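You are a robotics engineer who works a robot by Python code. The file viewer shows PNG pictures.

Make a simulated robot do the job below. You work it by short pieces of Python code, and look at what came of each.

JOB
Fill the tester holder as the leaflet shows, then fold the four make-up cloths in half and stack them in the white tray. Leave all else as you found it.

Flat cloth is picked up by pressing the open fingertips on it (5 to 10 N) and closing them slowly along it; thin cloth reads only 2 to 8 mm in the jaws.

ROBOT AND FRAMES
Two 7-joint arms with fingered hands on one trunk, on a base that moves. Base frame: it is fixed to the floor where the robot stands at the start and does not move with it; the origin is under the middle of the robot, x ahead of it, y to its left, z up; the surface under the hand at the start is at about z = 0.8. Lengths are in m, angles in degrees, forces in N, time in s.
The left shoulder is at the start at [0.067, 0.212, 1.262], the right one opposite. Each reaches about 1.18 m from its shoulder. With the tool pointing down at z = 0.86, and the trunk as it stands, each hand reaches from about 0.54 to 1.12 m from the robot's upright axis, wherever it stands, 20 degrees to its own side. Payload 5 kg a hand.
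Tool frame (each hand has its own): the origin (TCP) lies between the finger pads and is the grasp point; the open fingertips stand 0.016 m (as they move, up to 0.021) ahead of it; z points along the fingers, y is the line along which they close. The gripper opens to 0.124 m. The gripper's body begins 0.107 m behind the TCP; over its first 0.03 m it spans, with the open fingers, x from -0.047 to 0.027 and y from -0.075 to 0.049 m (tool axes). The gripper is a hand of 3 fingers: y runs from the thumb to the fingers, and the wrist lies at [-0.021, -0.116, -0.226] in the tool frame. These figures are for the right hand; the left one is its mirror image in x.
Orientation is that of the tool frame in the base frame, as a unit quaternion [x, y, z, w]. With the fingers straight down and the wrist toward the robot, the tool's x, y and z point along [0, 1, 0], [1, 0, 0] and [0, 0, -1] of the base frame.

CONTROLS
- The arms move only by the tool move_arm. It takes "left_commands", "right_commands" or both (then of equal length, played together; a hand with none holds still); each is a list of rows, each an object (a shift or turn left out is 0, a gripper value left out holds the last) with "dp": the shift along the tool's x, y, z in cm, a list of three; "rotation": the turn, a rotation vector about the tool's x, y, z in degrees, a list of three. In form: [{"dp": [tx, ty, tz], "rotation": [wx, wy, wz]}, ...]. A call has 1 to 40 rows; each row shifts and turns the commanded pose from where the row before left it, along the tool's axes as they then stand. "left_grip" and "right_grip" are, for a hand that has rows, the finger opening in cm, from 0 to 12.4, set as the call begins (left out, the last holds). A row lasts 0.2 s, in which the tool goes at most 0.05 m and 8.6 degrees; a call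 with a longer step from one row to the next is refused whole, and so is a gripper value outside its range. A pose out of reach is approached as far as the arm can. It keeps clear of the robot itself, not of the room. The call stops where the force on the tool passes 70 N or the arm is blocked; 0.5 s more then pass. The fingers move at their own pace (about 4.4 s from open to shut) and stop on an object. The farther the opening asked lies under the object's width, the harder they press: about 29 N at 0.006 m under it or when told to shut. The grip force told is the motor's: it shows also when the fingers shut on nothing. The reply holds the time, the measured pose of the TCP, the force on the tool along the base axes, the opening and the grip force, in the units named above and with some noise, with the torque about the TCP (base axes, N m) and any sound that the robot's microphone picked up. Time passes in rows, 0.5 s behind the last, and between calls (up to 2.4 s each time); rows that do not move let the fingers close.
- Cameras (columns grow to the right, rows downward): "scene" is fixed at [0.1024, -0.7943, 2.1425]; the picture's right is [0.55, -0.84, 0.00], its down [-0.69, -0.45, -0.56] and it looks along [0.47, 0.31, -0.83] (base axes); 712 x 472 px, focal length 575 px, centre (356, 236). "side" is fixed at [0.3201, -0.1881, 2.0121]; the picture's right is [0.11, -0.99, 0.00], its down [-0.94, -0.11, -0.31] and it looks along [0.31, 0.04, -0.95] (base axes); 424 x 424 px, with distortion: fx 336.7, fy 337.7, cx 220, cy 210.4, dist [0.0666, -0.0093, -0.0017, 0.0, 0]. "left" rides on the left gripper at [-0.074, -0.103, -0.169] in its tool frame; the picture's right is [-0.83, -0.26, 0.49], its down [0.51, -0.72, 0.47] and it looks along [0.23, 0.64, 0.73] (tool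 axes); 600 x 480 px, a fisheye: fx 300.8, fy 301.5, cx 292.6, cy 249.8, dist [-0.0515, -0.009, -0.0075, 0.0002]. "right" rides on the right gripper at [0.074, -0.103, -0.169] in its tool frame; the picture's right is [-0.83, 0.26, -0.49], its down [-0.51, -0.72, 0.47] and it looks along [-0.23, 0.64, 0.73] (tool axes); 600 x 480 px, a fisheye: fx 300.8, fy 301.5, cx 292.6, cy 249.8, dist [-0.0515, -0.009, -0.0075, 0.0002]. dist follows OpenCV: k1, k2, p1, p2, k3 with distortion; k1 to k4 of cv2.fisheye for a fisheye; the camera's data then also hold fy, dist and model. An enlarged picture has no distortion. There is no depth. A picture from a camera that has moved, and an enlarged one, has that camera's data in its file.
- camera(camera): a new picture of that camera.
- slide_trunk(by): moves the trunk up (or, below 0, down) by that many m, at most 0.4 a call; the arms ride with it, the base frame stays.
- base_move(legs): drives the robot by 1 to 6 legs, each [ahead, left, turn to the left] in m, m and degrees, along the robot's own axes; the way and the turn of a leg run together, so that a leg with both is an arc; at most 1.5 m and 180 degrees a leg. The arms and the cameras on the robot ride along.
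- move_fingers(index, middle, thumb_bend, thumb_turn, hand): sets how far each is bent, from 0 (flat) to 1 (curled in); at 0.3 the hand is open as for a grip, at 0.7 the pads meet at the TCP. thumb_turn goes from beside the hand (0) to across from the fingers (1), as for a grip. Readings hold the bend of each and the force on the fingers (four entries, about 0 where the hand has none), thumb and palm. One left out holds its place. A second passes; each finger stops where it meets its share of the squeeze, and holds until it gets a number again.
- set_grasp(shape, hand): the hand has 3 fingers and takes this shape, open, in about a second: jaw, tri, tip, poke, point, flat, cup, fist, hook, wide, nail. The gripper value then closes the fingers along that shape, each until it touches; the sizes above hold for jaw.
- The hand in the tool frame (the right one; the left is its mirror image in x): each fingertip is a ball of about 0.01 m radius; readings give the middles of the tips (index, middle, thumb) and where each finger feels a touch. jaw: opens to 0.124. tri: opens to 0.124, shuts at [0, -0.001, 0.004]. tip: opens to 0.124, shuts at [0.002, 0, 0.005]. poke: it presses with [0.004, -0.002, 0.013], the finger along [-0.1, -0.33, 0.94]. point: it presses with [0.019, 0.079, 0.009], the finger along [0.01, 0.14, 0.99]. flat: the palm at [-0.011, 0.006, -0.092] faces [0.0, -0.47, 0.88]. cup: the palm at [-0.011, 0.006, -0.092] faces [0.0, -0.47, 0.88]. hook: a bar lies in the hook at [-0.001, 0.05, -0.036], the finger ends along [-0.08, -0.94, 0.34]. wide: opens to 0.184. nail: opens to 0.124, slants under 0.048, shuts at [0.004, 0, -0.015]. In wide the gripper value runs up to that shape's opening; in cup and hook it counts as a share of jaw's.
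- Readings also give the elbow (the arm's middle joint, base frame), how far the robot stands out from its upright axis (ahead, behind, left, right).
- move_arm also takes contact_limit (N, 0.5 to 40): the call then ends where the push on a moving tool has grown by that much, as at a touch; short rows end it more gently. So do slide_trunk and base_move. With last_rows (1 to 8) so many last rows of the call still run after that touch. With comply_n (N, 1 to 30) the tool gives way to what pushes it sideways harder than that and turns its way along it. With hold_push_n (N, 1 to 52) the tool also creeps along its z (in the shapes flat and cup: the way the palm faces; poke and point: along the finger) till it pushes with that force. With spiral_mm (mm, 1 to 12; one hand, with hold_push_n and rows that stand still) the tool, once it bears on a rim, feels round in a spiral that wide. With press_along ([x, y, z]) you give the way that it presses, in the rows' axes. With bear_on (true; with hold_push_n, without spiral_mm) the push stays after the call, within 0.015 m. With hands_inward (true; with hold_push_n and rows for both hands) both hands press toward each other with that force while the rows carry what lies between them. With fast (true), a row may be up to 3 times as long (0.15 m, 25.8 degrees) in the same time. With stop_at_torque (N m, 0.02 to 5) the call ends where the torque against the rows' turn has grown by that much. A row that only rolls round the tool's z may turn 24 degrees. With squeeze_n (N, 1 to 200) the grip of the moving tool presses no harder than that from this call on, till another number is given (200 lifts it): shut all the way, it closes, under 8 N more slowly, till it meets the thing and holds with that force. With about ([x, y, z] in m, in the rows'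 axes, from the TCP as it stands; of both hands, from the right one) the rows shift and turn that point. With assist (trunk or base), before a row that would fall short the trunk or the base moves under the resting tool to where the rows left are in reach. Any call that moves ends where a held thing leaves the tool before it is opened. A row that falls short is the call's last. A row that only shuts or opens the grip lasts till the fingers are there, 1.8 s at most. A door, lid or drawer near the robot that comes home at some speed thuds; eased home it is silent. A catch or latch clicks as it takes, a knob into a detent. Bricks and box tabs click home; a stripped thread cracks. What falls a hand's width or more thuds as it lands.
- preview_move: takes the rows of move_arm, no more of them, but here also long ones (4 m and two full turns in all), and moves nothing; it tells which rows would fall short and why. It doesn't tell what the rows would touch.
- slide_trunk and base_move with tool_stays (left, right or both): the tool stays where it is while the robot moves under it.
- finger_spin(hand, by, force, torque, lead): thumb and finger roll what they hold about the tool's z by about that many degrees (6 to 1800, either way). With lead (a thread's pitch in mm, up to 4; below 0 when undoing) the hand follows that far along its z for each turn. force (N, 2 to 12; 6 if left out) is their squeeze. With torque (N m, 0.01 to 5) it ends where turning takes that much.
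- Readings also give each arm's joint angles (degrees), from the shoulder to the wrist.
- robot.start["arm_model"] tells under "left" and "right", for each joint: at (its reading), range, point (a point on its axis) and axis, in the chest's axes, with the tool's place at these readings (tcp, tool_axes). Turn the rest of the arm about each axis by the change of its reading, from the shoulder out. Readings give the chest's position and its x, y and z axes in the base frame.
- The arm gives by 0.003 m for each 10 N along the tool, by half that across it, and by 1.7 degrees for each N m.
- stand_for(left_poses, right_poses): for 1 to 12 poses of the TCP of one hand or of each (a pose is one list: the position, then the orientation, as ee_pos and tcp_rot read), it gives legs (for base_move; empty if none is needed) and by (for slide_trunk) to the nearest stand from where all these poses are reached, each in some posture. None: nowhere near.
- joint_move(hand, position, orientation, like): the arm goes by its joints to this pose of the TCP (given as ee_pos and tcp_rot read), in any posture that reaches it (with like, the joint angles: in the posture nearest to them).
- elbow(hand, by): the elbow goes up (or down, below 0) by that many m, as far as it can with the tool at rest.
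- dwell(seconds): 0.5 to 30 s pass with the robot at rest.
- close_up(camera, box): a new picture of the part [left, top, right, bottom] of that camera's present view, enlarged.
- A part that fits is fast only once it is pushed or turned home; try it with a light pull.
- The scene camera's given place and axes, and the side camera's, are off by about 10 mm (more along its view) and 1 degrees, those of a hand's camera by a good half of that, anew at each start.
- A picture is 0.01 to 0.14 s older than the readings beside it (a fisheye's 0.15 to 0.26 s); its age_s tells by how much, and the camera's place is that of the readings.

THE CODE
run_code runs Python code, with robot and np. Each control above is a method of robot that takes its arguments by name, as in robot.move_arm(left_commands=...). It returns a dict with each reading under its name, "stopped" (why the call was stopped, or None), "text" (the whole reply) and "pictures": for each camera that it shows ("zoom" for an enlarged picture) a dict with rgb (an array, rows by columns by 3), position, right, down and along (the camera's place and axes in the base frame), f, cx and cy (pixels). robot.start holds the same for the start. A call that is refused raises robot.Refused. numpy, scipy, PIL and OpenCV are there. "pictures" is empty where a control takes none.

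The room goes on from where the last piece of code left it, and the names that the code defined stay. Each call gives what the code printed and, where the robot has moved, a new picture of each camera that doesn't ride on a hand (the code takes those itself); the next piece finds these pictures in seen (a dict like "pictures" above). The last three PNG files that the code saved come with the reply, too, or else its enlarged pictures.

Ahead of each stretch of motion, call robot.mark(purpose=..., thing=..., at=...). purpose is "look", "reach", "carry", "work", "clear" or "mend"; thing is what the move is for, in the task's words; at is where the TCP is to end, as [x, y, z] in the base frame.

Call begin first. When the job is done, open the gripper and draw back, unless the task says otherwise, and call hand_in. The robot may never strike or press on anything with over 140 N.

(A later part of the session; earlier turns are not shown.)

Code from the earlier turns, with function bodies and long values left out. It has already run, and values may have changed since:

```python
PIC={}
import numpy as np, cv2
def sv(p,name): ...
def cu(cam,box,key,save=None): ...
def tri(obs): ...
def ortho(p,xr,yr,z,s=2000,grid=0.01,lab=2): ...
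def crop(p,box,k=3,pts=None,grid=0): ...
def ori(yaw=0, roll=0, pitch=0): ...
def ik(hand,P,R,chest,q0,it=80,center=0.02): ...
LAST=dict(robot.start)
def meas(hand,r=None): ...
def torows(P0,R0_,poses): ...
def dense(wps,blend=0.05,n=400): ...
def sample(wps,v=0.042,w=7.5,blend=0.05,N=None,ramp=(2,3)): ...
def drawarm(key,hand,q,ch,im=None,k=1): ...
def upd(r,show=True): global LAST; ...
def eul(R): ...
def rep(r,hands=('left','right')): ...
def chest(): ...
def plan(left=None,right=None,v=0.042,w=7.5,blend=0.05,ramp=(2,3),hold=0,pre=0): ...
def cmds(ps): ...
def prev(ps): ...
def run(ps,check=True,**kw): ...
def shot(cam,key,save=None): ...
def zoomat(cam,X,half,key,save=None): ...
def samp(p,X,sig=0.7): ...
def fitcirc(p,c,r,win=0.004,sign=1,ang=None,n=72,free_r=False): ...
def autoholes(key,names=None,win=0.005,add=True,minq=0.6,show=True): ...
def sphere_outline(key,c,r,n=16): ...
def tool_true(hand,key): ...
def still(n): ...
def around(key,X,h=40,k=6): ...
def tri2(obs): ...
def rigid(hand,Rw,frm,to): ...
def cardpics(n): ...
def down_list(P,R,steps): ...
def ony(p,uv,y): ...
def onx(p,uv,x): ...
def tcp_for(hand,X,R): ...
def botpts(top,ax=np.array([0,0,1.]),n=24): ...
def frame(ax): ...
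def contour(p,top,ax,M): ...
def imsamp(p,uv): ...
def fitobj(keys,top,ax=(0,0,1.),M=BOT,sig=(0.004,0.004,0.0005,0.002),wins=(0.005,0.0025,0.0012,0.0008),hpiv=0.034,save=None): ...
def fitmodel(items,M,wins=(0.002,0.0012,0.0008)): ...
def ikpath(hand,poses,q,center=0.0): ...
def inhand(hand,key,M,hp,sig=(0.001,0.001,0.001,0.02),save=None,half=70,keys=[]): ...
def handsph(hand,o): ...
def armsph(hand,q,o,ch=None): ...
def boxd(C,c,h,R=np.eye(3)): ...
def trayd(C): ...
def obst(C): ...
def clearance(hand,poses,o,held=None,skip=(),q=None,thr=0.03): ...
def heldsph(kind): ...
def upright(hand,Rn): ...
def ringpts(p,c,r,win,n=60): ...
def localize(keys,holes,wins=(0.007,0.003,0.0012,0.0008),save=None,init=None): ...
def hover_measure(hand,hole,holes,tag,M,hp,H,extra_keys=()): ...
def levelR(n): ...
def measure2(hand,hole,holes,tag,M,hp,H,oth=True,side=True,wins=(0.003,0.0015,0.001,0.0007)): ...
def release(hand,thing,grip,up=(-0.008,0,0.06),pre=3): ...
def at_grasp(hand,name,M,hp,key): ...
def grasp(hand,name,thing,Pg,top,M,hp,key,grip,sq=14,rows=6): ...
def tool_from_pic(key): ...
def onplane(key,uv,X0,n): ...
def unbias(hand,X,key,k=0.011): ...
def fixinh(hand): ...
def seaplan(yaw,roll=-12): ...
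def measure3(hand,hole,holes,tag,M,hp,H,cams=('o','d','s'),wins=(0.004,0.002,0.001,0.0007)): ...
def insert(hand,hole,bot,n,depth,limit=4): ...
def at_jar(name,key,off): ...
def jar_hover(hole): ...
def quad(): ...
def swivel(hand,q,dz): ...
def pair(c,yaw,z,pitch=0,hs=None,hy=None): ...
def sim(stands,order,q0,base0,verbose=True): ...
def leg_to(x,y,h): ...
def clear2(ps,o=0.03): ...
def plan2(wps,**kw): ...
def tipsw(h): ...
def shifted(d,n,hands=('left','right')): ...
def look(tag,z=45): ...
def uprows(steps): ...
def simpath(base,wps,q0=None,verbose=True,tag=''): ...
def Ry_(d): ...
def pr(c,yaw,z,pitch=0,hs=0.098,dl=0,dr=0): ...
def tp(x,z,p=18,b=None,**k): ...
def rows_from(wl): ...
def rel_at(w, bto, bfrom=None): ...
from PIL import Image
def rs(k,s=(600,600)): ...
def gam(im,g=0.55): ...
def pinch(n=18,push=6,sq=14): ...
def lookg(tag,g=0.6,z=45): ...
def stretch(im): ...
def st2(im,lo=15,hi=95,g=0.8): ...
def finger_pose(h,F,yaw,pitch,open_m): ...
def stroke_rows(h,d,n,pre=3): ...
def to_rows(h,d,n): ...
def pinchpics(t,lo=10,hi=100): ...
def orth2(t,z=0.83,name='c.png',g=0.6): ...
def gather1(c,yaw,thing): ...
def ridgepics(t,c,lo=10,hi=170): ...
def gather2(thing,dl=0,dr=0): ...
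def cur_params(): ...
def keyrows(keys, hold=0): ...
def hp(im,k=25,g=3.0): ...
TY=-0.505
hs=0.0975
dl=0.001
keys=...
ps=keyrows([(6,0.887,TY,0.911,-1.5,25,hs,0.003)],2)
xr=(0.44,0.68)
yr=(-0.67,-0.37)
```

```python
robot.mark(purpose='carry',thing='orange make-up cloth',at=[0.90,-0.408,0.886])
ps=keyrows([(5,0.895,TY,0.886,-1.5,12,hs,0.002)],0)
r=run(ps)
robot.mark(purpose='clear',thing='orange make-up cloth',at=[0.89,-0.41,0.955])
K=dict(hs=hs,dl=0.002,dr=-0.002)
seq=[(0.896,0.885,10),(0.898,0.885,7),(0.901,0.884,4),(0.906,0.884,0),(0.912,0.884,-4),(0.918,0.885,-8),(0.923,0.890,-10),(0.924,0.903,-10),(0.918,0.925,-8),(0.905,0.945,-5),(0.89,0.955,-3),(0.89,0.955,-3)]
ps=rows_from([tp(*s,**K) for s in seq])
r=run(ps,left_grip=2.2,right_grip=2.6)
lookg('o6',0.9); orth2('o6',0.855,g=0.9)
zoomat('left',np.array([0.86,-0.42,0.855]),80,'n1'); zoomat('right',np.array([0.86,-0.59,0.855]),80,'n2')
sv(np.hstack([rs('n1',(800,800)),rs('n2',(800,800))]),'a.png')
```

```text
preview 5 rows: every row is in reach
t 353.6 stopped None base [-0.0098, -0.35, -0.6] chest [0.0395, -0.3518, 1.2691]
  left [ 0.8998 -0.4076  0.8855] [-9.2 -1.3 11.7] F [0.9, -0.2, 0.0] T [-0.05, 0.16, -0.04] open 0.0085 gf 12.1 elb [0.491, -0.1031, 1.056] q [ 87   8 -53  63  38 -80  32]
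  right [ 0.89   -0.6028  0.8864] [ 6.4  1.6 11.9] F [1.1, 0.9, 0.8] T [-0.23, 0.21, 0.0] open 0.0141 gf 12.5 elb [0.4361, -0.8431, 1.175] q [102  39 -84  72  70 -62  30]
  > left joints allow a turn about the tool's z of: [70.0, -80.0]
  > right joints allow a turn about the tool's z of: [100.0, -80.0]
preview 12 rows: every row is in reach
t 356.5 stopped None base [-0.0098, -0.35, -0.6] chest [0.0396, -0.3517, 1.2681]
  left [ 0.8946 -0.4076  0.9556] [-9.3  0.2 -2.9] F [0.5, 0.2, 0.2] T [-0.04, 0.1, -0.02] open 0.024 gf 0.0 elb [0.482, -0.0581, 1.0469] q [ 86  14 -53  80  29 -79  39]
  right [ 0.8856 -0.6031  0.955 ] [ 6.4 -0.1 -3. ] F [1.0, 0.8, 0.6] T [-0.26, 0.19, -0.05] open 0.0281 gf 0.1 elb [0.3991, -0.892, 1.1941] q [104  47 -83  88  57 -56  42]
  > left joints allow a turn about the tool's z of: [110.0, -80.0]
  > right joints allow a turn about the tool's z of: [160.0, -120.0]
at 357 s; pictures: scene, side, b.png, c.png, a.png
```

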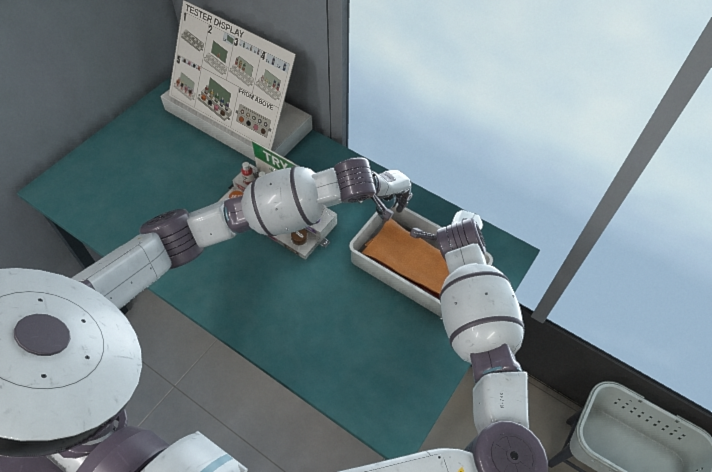

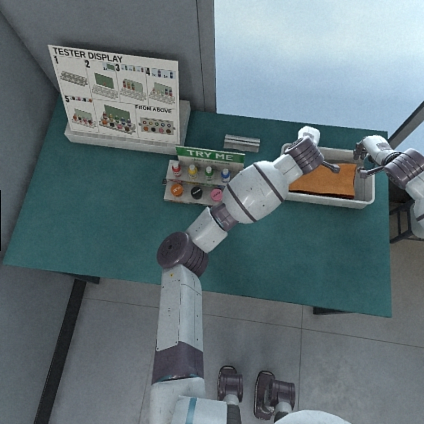

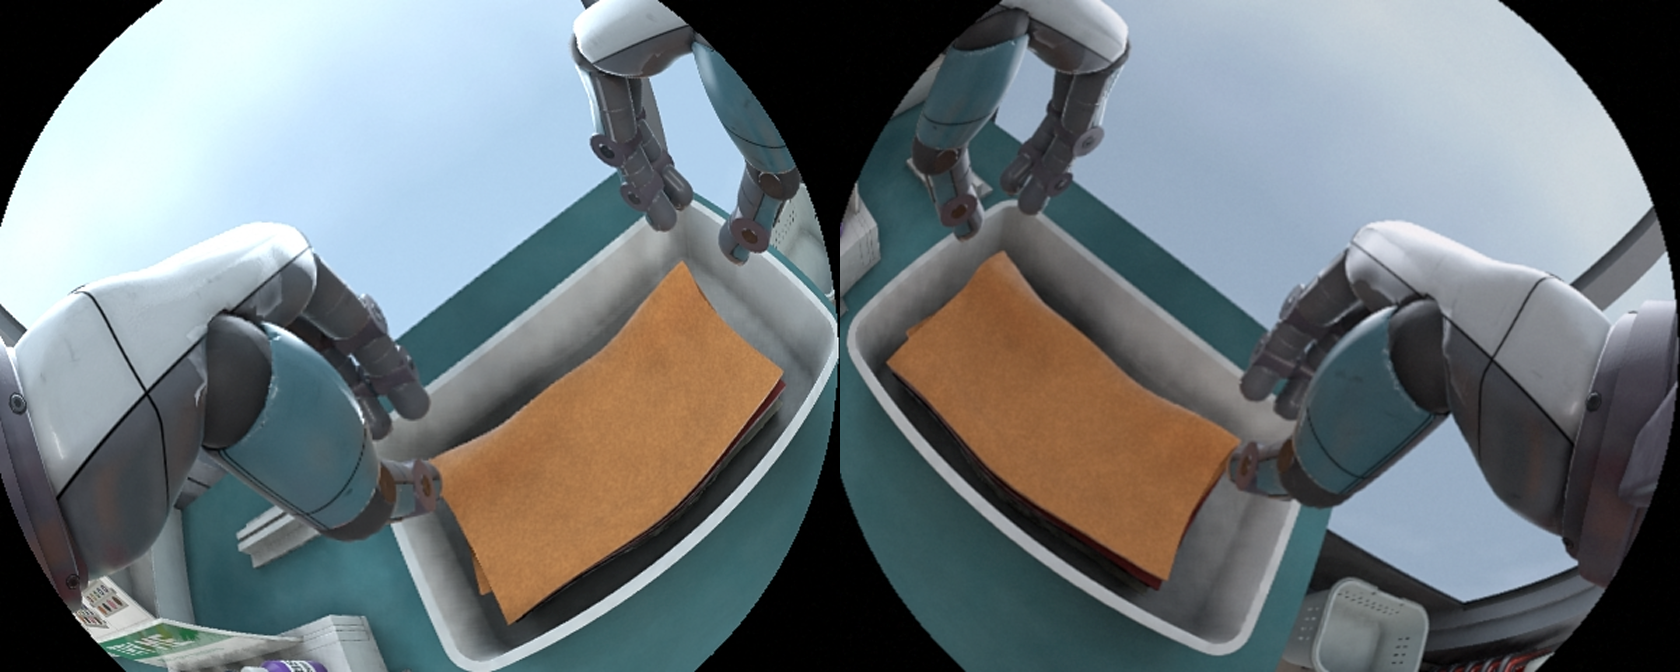

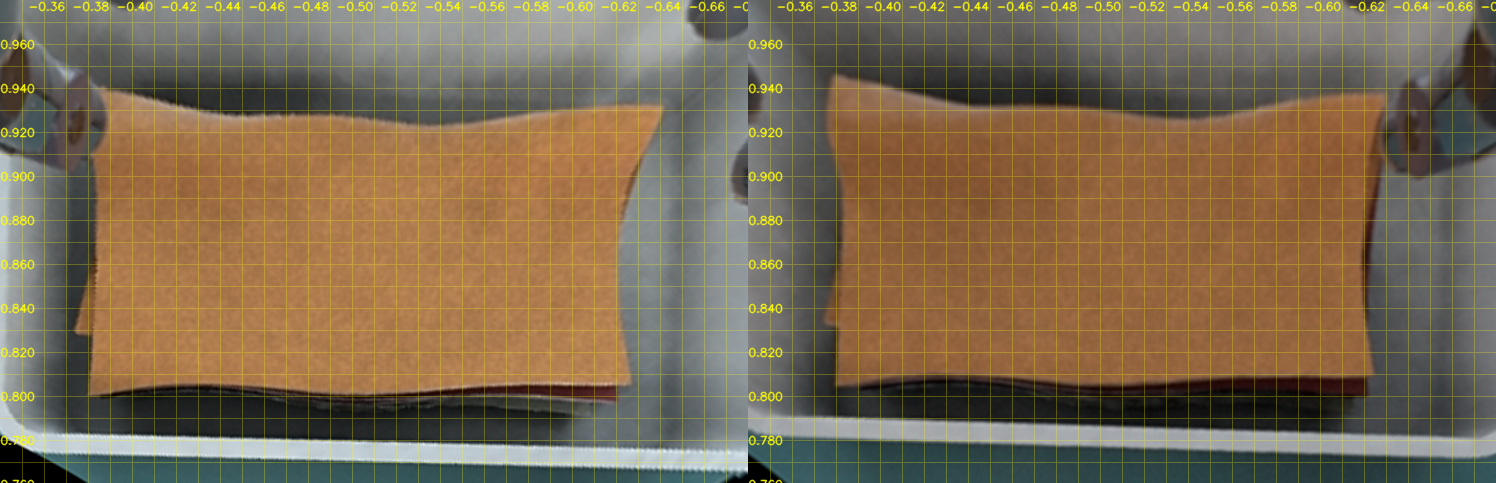

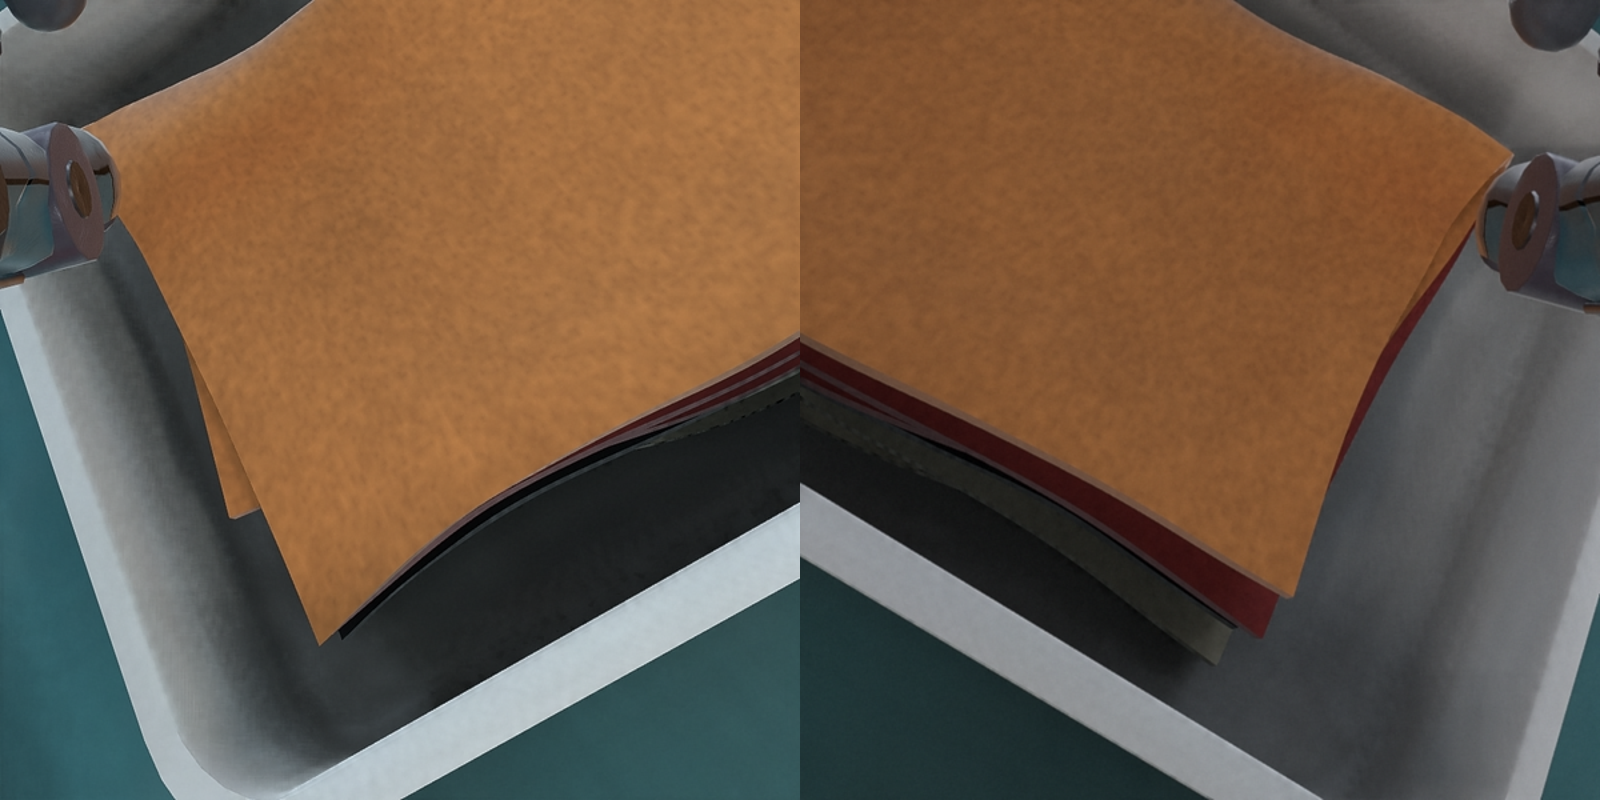

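```python
robot.mark(purpose='clear',thing='white tray',at=[0.62,-0.36,1.01])
ps=plan(left=[(np.array([0.82,-0.40,1.0]),ori(-10,0,-8),0.05),(np.array([0.62,-0.36,1.01]),ori(-12,0,-15))],right=[(np.array([0.81,-0.61,1.0]),ori(6,0,-8),0.05),(np.array([0.62,-0.66,1.01]),ori(2,0,-15))],v=0.04,hold=1)
clear2(ps,0.04)
r=run(ps,left_grip=8.0,right_grip=8.0)
zoomat('side',np.array([0.865,-0.505,0.86]),52,'s1'); zoomat('scene',np.array([0.865,-0.505,0.86]),66,'s2')
sv(np.hstack([crop('s1',[0,0,424,424],2),np.array(Image.fromarray(PIC['s2']['rgb']).resize((1279,848)))]),'a.png')
zoomat('side',np.array([0.81,-0.09,0.88]),55,'s3'); zoomat('scene',np.array([0.81,-0.09,0.88]),75,'s4')
sv(np.hstack([crop('s3',[0,0,424,424],2),np.array(Image.fromarray(PIC['s4']['rgb']).resize((1279,848)))]),'b.png')
zoomat('side',np.array([0.865,-0.385,0.85]),24,'s5'); zoomat('scene',np.array([0.86,-0.62,0.85]),33,'s6')
sv(gam(np.hstack([crop('s5',[0,0,424,424],2),np.array(Image.fromarray(PIC['s6']['rgb']).resize((1279,848)))]),0.7),'c.png')
```

```text
{'wall': 0.478, 'arms': 0.042, 'err': 0.0, 'lim': 8.776} {} L [ 72  31 -54 133  19 -96  56] R [ 99  80 -81 135  35 -59  68]
preview 11 rows: every row is in reach
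t 359.1 stopped None base [-0.0098, -0.35, -0.6] chest [0.0399, -0.3516, 1.2687]
  left [ 0.6206 -0.3595  1.0098] [-12.   -0.1 -15.1] F [0.5, 0.1, 0.0] T [-0.02, 0.08, -0.01] open 0.0762 gf 0.0 elb [0.385, 0.079, 0.9849] q [ 72  31 -54 133  18 -96  56]
  right [ 0.6204 -0.6597  1.0107] [  2.1   0.1 -14.8] F [1.3, 0.9, 0.3] T [-0.23, 0.19, -0.08] open 0.0775 gf 0.0 elb [0.17, -1.029, 1.2299] q [ 98  80 -81 135  36 -60  68]
  > left joints allow a turn about the tool's z of: [250.0, -30.0]
  > right joints allow a turn about the tool's z of: [100.0, -230.0]
at 359 s; pictures: scene, side
```

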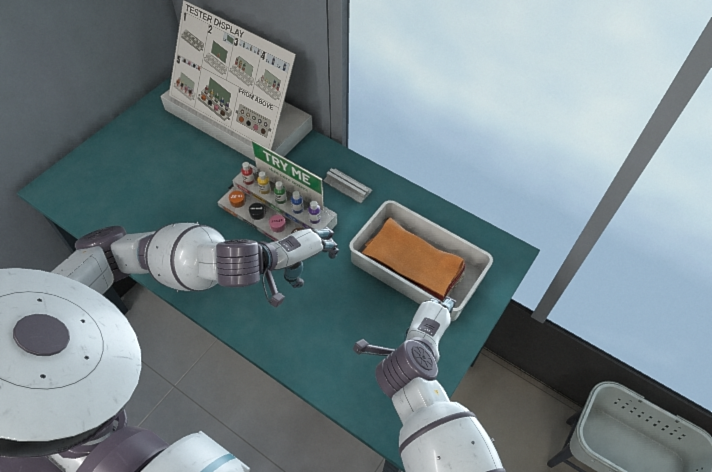

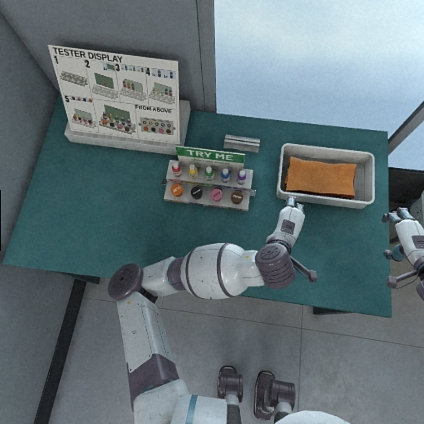

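```python
zoomat('side',np.array([0.865,-0.505,0.86]),52,'s1'); zoomat('scene',np.array([0.865,-0.505,0.86]),66,'s2')
zoomat('side',np.array([0.81,-0.09,0.88]),55,'s3'); zoomat('scene',np.array([0.81,-0.09,0.88]),75,'s4')
zoomat('side',np.array([0.865,-0.385,0.85]),24,'s5'); zoomat('scene',np.array([0.86,-0.62,0.85]),33,'s6')
def two(a,b): return np.hstack([rs(a,(700,700)),rs(b,(1056,700))])
sv(two('s1','s2'),'f1.png'); sv(two('s3','s4'),'f2.png'); sv(gam(two('s5','s6'),0.7),'f3.png')
print('ok')
```

```text
ok
at 359 s; pictures: f1.png, f2.png, f3.png
```

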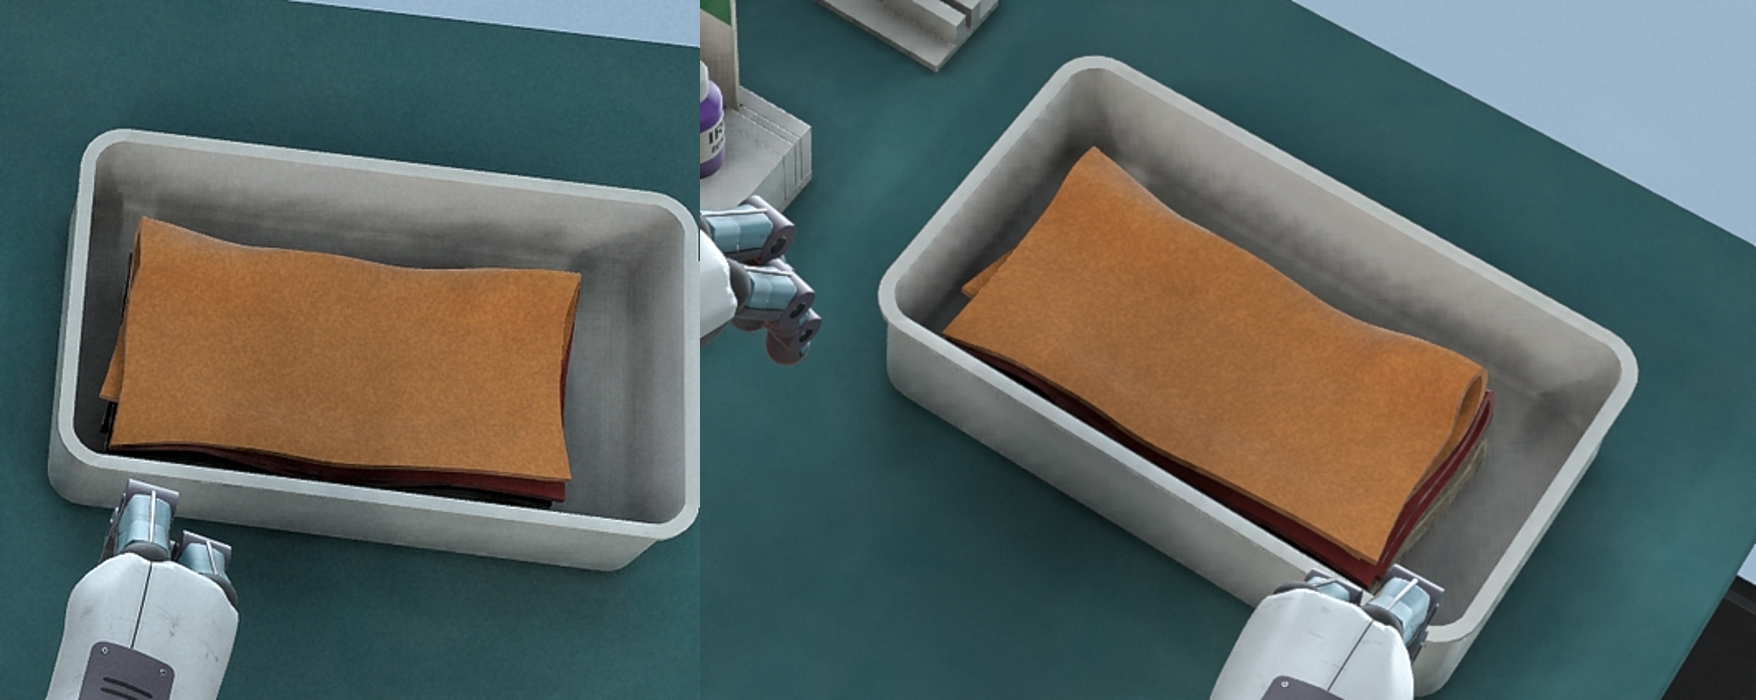

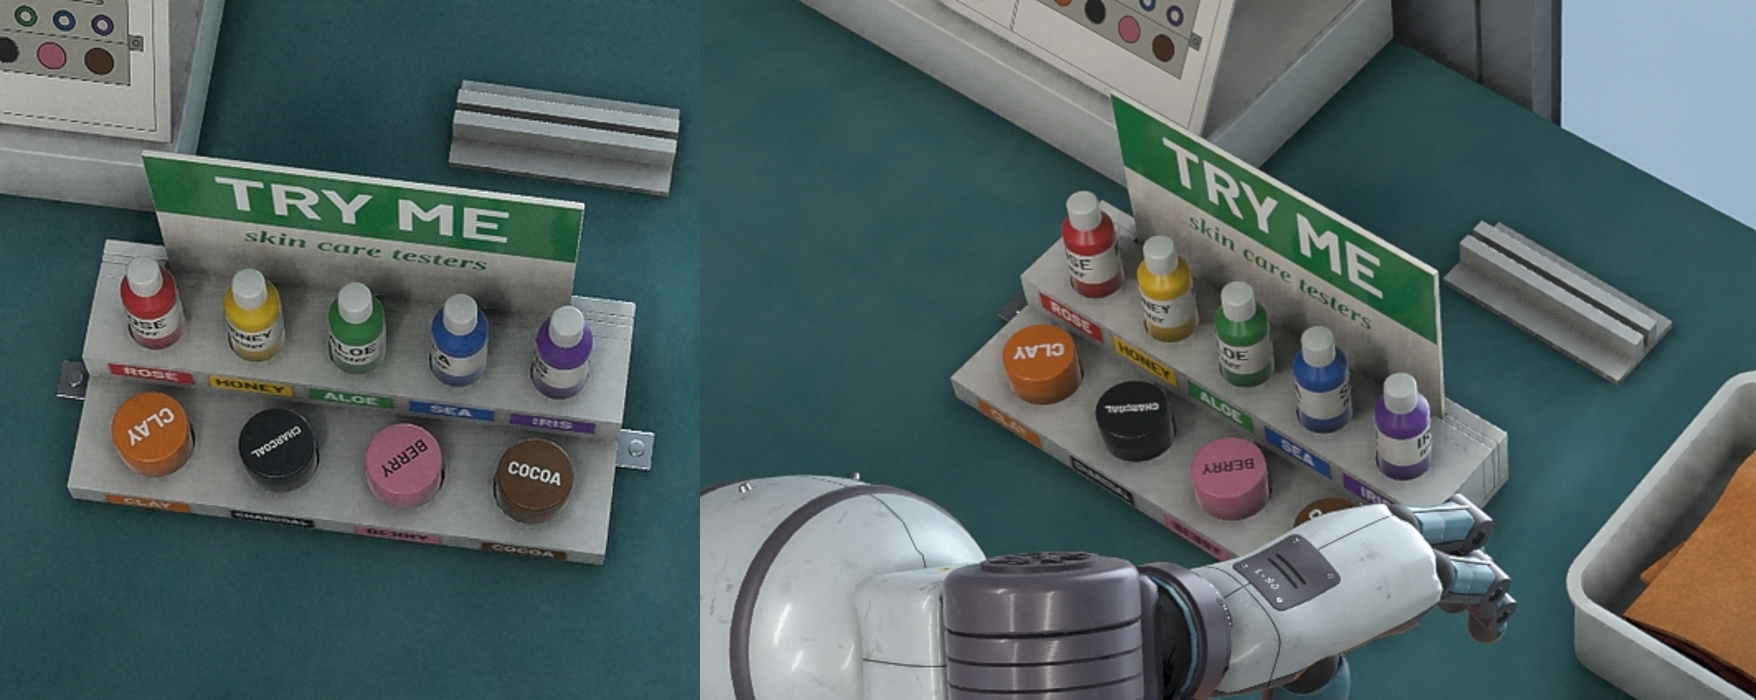

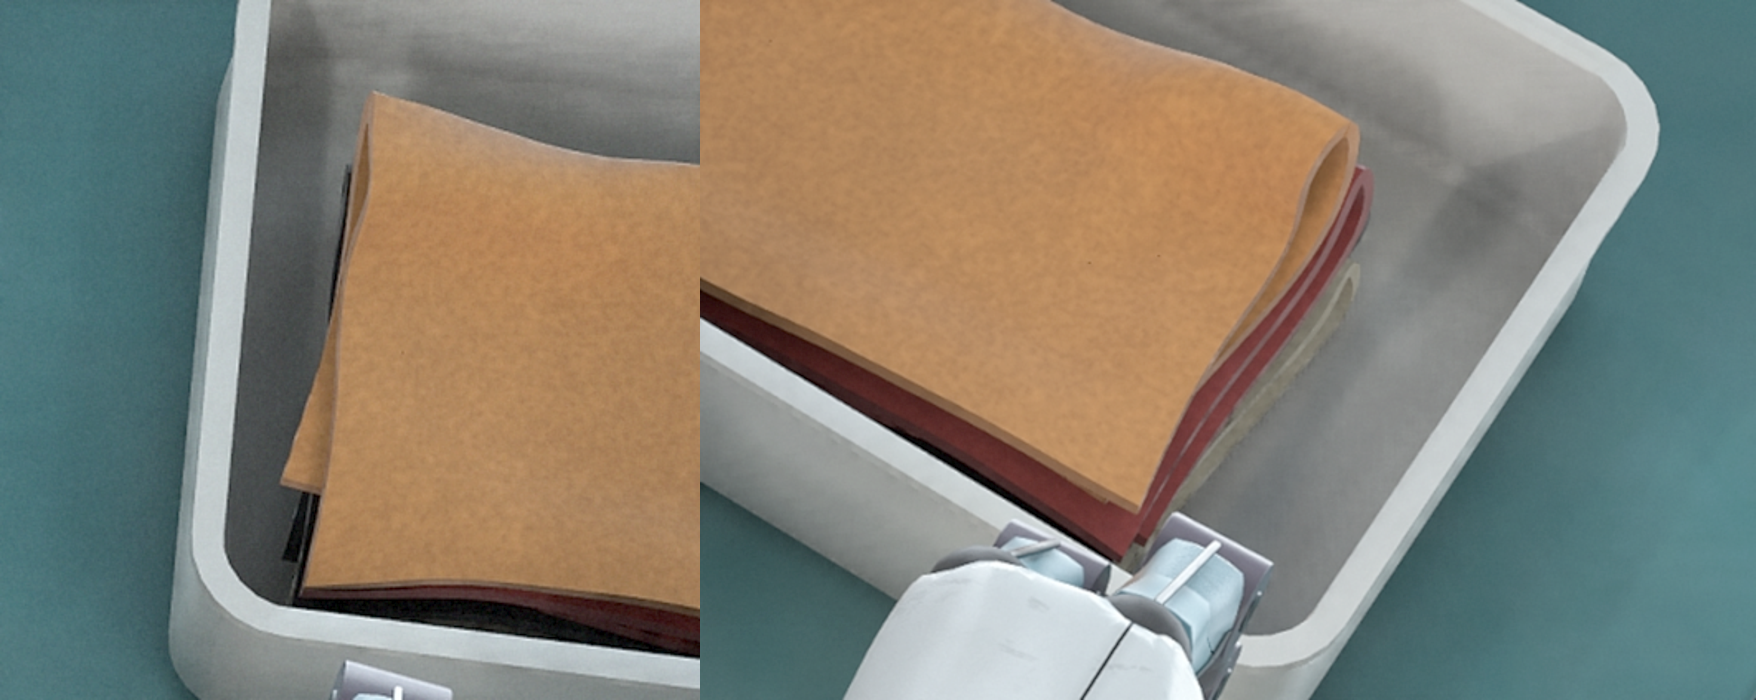

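```python
cu('side',[42,38,192,150],'lf','f1.png')
S1=424/700; S2=712/1056
for nm,a,b in(('FL',(143,216),(395,146)),('FR',(581,273),(784,372)),('NR',(571,479),(678,561)),('NL',(110,445),(243,333)),('NL lower',(100,398),(263,293))):
    print(nm,tri([('s1',(a[0]*S1,a[1]*S1)),('s2',(b[0]*S2,b[1]*S2))]))
s0=robot.start['pictures']['side']['rgb']; shot('side','fin')
sv(np.array(Image.fromarray(np.hstack([s0,PIC['fin']['rgb']])).resize((1696,848))),'f2.png')
```

```text
FL [ 0.9335 -0.3844  0.8657]
FR [ 0.9155 -0.6188  0.8812]
NR [ 0.8068 -0.622   0.8561]
NL [ 0.8025 -0.3759  0.8485]
NL lower [ 0.8313 -0.3697  0.8438]
at 359 s; pictures: f1.png, f2.png
```

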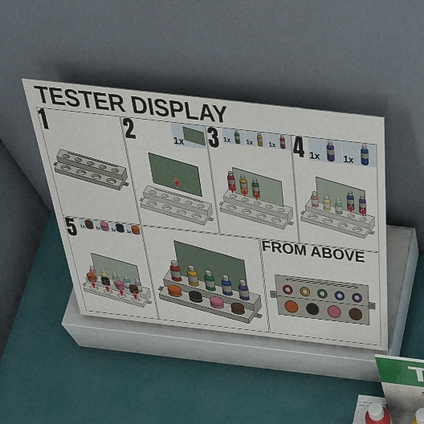

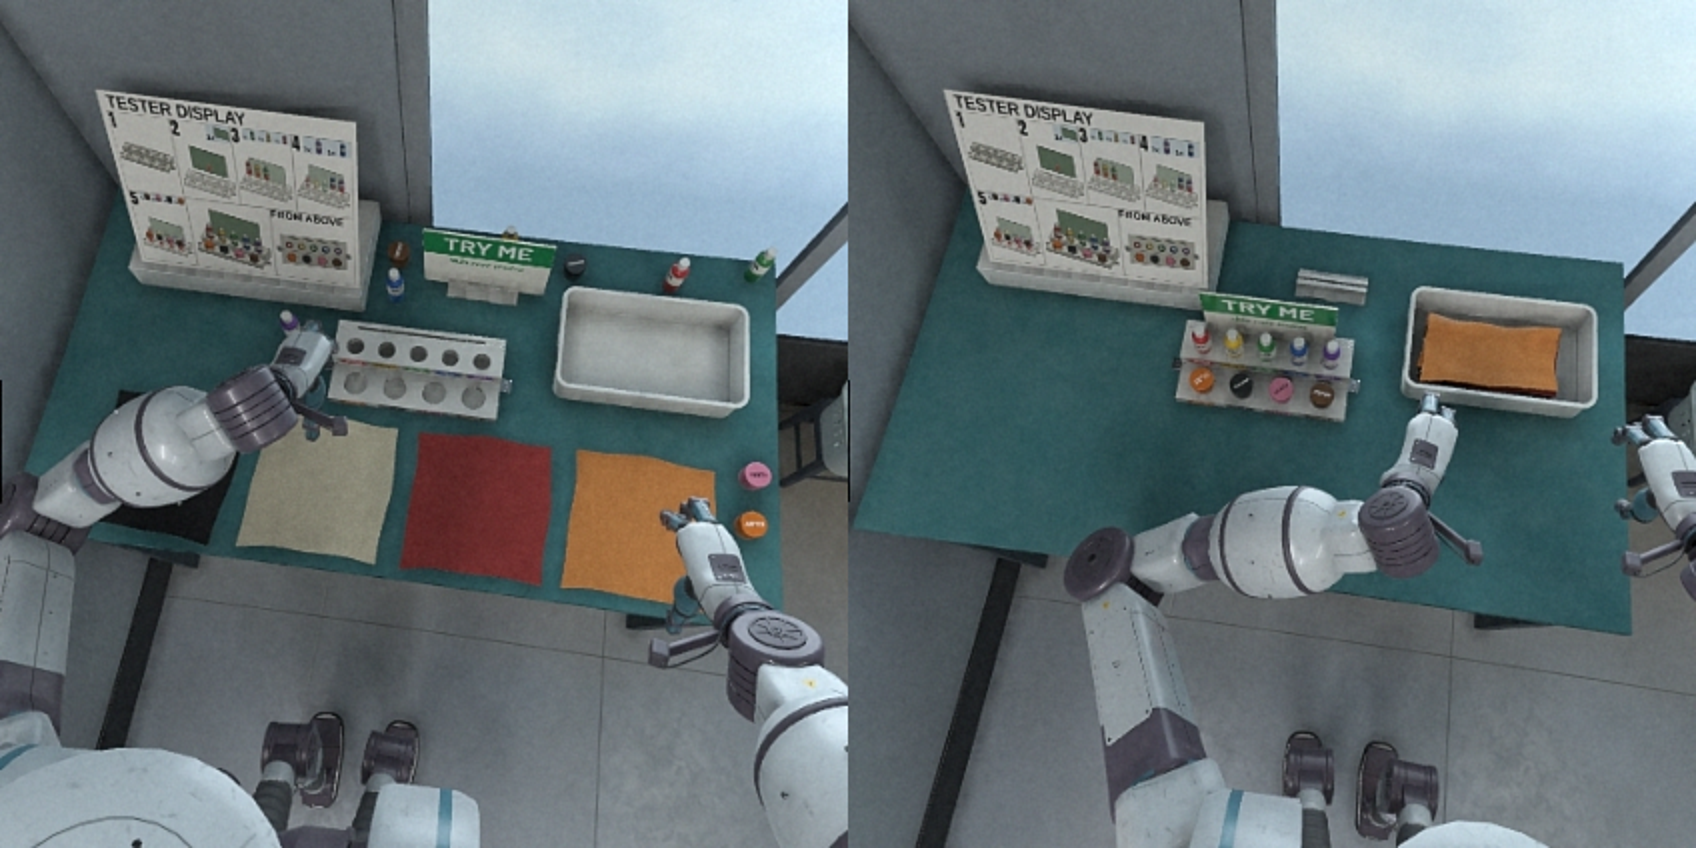

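Request:
hand_in()

```text
Handed in.
```

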